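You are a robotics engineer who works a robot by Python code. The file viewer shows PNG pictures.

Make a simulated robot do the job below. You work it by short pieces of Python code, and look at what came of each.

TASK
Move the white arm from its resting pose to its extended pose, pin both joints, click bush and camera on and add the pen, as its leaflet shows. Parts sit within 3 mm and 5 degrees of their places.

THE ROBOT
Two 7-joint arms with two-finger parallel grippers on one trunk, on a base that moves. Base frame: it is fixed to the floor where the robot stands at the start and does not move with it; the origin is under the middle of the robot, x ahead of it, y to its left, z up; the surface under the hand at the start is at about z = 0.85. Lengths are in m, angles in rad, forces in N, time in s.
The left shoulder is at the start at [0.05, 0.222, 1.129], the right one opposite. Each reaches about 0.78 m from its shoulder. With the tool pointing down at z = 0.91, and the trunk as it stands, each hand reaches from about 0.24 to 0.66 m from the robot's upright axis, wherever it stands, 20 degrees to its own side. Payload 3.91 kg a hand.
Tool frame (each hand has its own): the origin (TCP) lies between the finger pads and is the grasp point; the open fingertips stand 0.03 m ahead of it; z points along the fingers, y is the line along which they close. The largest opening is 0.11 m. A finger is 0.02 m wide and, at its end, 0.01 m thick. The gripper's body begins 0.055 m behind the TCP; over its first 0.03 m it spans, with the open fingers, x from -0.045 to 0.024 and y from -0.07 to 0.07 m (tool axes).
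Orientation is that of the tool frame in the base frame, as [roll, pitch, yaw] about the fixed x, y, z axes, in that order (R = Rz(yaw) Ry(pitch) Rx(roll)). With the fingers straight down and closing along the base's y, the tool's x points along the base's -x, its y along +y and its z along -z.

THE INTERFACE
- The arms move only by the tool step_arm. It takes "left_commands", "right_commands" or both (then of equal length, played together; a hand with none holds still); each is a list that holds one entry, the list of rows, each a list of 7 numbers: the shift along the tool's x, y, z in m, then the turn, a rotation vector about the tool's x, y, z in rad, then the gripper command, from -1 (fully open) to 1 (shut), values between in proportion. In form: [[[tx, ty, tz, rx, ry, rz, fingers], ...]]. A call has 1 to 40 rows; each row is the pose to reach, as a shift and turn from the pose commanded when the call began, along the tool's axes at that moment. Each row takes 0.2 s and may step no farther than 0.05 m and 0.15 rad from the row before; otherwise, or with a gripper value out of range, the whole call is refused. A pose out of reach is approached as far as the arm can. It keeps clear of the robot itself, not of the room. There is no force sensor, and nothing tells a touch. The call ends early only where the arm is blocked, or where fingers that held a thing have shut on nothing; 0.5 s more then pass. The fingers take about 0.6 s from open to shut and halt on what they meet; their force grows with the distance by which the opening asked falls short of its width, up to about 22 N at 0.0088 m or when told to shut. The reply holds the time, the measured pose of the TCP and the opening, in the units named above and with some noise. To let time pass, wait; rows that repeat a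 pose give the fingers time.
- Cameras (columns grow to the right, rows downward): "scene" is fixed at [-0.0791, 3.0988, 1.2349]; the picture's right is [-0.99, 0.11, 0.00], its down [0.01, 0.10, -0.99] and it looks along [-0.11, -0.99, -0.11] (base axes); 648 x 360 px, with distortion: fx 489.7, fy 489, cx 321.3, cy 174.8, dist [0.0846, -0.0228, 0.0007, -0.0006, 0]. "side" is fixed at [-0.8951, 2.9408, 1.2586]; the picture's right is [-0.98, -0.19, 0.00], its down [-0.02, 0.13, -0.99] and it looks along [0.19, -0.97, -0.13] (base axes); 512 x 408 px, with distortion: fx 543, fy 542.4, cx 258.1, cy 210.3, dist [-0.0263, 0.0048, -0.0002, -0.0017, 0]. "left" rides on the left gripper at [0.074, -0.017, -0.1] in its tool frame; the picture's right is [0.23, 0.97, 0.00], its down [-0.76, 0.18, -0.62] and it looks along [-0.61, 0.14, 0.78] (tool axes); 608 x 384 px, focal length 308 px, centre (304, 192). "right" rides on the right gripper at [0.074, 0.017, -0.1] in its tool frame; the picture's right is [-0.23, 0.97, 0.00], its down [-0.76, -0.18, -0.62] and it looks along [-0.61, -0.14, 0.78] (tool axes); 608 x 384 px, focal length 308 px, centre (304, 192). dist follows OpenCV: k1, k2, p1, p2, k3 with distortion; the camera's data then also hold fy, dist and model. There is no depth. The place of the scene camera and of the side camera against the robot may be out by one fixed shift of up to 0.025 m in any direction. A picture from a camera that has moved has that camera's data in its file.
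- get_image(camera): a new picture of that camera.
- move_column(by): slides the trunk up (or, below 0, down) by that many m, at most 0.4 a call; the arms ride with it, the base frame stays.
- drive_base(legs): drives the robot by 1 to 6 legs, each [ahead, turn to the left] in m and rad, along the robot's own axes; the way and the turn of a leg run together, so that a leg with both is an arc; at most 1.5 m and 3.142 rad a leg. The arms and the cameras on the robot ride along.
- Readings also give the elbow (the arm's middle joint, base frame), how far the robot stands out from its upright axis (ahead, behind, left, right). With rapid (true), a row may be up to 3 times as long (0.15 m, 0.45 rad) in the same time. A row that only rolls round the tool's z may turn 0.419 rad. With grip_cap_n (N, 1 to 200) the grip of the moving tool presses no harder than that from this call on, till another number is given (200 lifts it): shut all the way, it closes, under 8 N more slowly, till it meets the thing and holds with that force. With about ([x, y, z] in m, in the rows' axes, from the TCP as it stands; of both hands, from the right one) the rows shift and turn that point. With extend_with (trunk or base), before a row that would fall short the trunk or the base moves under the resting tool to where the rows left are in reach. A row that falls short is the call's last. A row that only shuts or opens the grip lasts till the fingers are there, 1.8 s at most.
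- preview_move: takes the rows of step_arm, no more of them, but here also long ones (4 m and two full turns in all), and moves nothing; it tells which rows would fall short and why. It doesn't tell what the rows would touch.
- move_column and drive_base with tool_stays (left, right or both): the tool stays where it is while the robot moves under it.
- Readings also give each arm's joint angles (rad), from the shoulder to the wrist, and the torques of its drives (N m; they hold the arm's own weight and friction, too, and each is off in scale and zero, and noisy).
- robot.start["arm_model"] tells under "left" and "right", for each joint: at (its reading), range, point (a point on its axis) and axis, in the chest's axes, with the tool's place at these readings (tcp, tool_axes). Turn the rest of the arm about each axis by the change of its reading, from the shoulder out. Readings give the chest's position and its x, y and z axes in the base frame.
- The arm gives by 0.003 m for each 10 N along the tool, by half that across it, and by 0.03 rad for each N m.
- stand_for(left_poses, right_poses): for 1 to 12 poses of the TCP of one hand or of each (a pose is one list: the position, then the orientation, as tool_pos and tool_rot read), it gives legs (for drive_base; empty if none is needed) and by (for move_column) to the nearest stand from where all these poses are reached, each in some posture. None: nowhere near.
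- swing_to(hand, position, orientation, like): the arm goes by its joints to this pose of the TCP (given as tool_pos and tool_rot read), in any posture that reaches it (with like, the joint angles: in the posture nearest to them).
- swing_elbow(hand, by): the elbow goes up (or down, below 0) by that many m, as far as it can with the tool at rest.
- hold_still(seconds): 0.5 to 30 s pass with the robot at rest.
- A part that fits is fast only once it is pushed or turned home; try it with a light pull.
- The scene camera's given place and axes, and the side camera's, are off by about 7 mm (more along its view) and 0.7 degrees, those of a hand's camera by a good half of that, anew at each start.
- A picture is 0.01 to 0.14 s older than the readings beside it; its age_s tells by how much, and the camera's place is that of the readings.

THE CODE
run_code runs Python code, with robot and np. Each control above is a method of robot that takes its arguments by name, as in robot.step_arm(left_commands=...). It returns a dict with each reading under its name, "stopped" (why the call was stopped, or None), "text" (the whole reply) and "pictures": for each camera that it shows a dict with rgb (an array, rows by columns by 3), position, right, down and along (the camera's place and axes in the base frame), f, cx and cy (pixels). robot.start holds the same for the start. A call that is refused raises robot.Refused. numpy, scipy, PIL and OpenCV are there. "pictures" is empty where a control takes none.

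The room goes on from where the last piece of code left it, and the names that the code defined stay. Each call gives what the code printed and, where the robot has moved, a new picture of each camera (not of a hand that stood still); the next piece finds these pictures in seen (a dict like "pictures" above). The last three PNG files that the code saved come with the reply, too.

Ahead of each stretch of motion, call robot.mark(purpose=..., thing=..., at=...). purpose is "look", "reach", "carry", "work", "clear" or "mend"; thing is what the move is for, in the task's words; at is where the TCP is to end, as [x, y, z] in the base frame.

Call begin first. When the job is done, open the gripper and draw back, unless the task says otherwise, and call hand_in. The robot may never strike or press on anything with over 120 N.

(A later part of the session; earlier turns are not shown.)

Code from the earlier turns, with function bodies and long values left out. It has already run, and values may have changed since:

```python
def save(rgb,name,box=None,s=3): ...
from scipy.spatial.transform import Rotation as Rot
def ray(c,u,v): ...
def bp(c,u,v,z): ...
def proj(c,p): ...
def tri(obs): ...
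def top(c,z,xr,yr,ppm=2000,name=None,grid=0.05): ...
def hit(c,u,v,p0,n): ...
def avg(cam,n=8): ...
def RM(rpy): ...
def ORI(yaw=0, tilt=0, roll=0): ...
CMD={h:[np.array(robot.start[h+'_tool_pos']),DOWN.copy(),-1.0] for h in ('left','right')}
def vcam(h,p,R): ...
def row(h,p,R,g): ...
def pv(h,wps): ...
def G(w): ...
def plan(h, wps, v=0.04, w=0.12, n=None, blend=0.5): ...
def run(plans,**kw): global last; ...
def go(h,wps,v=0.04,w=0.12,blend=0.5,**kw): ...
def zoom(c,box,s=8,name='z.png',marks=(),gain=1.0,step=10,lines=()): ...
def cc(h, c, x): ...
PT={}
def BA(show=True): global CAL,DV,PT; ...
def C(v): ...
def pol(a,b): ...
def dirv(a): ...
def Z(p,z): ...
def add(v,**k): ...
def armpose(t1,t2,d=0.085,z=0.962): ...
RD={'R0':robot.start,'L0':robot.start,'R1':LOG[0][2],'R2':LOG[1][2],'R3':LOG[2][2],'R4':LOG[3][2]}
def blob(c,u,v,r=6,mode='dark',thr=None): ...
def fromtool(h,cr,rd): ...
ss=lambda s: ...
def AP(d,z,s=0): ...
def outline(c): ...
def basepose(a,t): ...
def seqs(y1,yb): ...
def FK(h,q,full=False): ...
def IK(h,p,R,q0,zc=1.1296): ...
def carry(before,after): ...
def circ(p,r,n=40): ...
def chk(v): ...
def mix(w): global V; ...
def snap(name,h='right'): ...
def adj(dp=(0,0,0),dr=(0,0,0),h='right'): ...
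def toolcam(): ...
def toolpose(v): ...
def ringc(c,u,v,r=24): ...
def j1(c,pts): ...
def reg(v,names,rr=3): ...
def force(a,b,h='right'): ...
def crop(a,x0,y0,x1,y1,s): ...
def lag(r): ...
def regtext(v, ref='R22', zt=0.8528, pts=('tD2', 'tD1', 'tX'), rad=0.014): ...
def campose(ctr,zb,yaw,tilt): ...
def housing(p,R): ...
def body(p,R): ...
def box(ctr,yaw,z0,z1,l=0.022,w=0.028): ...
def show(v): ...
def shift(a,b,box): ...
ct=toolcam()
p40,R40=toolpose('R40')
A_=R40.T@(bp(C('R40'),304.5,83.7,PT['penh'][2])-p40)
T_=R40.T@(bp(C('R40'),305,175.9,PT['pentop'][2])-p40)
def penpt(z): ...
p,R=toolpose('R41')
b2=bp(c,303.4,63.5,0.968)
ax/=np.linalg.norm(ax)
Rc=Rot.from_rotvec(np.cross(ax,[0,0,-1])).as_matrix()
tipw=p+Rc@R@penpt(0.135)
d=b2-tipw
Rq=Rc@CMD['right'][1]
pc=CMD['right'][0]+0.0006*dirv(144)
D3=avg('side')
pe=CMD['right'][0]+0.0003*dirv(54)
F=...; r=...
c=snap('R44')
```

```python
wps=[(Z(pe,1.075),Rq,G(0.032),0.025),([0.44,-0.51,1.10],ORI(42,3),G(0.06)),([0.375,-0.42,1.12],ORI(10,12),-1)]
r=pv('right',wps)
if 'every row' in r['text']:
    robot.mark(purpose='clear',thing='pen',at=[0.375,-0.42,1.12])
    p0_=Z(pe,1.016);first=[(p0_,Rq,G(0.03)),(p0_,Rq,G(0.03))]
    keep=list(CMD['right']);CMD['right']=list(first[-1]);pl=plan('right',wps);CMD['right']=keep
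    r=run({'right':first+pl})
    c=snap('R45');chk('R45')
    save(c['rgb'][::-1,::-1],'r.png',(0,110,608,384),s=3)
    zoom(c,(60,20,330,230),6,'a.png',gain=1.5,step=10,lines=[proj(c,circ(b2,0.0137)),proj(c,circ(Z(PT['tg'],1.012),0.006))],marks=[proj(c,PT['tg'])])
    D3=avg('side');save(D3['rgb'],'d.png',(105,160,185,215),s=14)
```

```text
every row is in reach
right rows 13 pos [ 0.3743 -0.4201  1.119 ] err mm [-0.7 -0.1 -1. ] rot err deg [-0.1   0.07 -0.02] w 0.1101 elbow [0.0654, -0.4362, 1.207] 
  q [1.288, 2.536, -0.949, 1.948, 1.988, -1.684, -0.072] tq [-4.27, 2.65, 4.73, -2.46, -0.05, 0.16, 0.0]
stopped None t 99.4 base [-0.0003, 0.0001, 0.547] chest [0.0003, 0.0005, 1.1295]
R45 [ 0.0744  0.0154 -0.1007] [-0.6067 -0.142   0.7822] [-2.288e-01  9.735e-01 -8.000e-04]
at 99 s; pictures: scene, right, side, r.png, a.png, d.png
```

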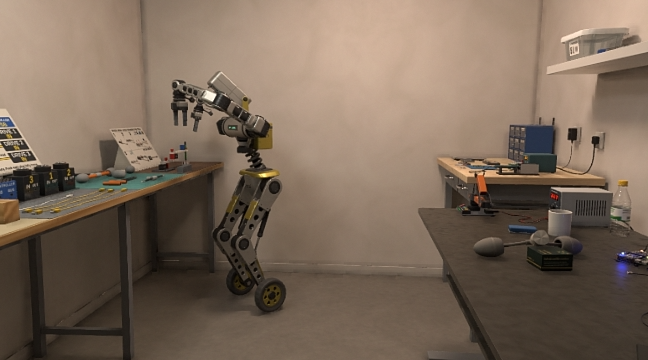

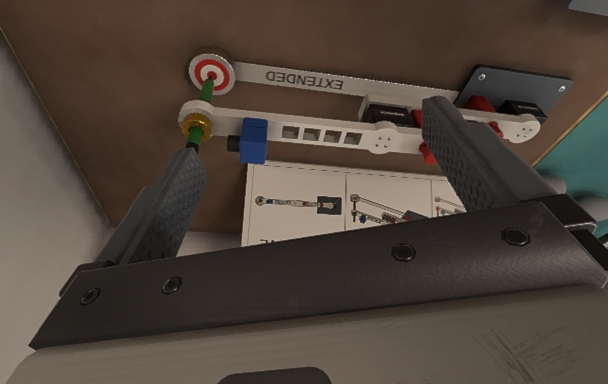

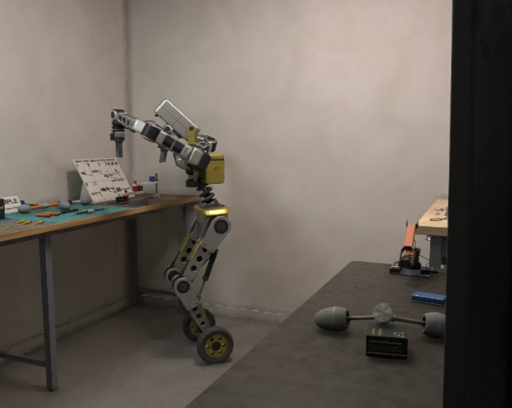

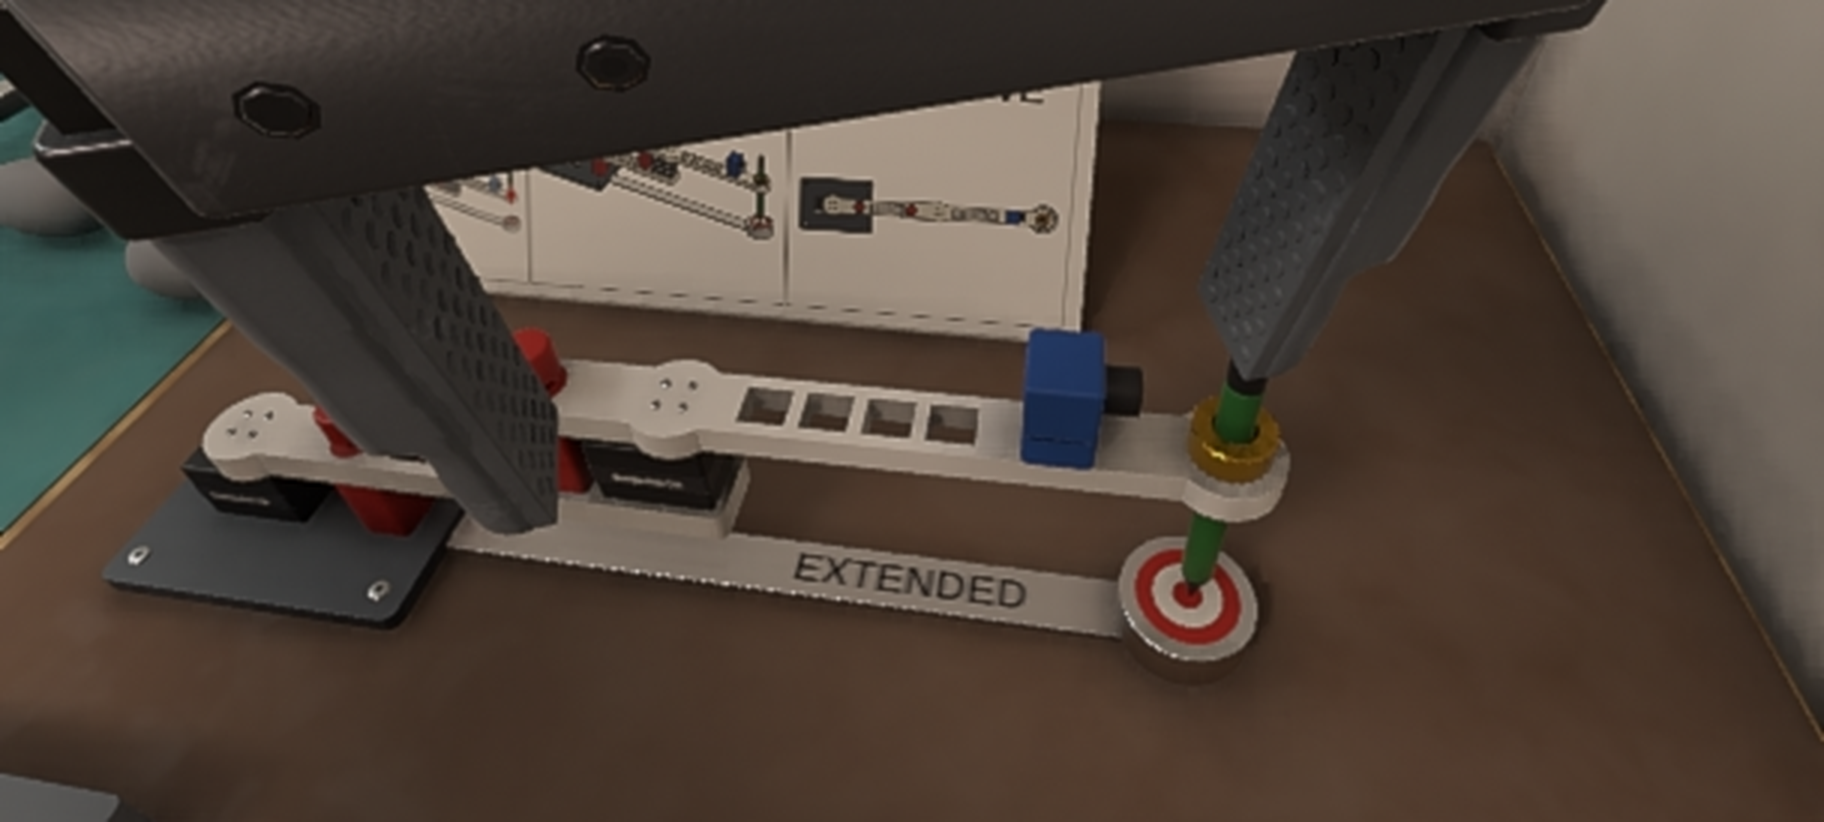

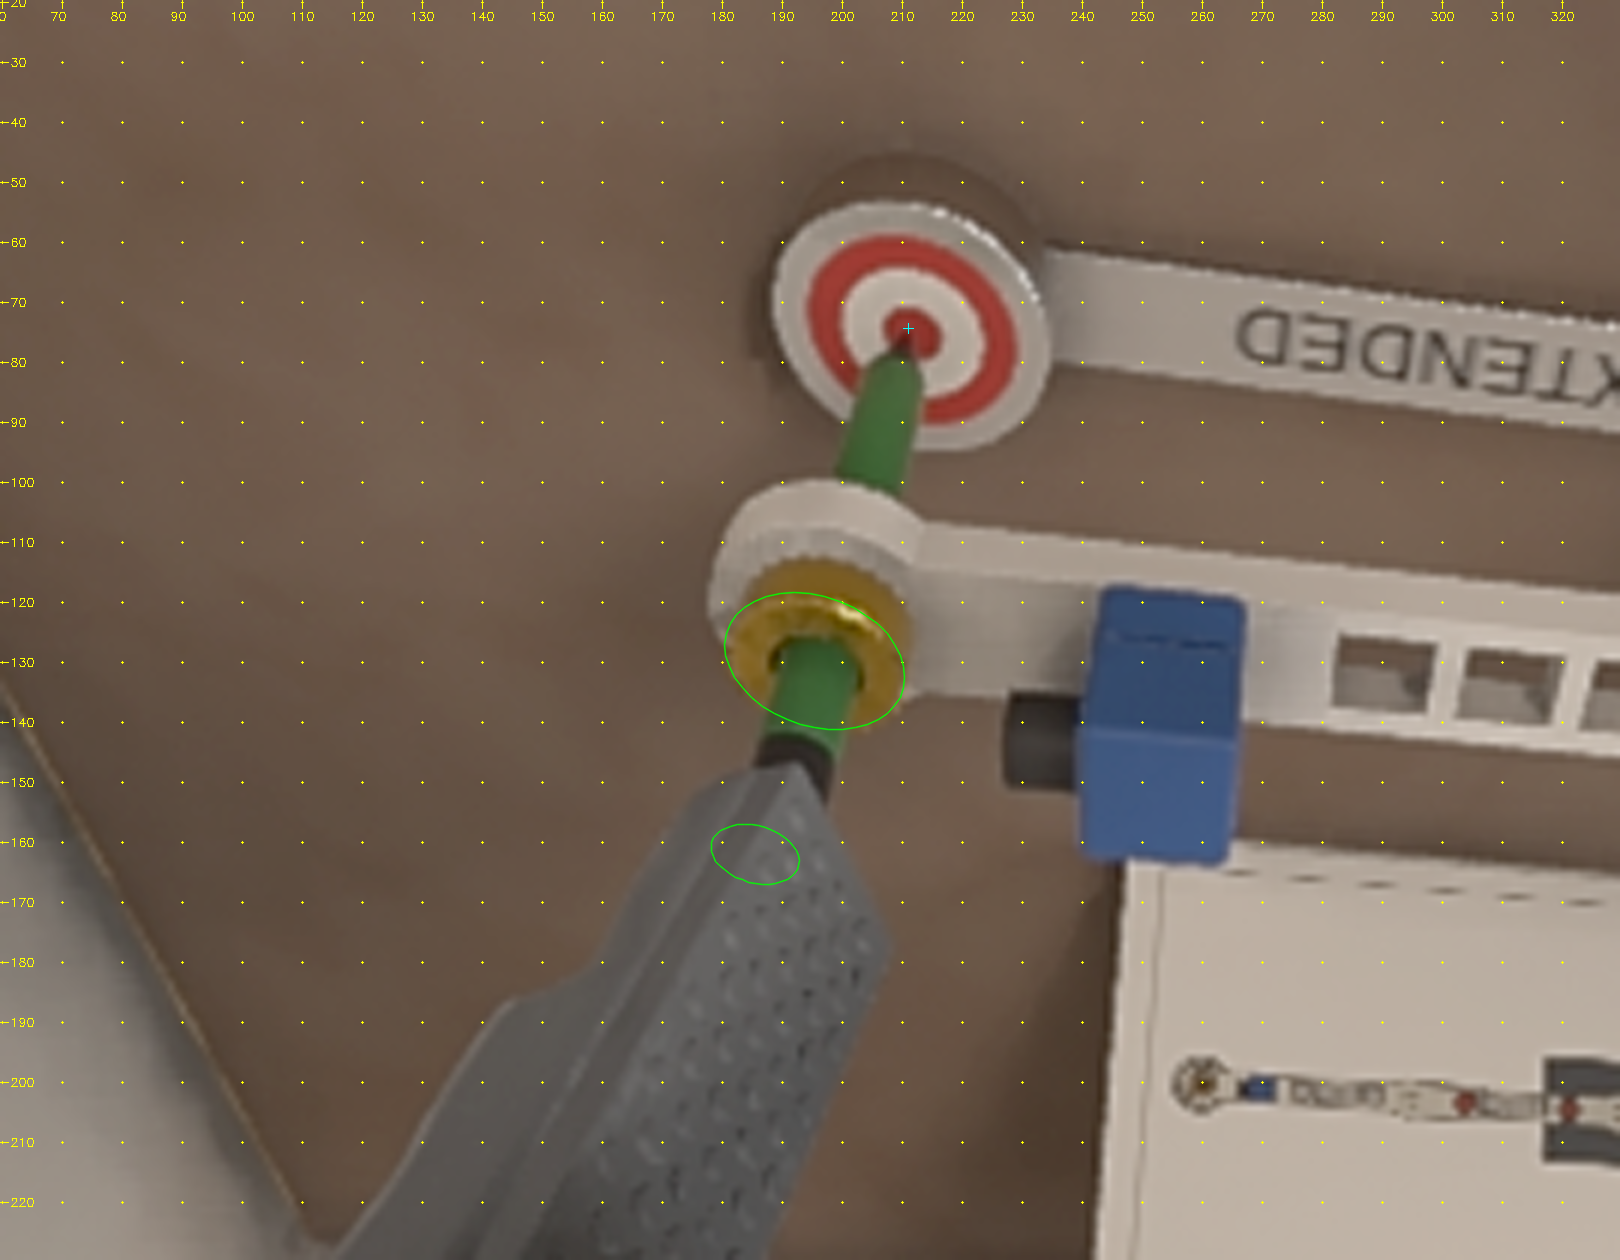

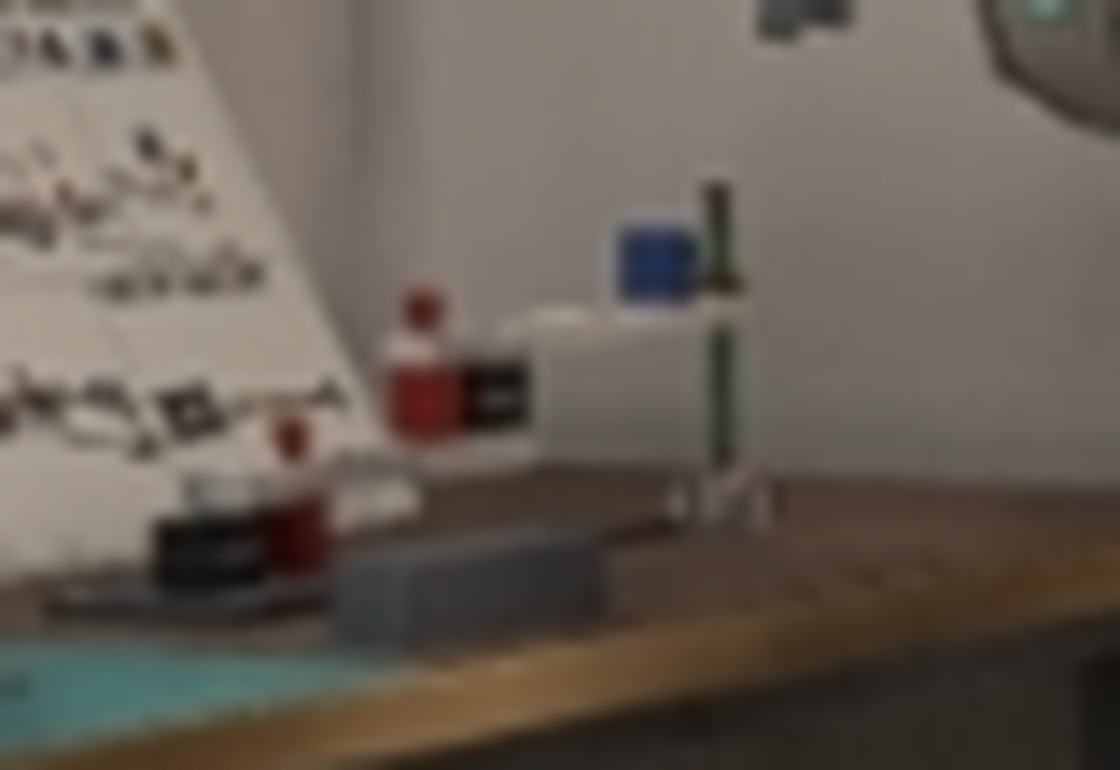

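Request:
hand_in()

```text
Handed in.
```

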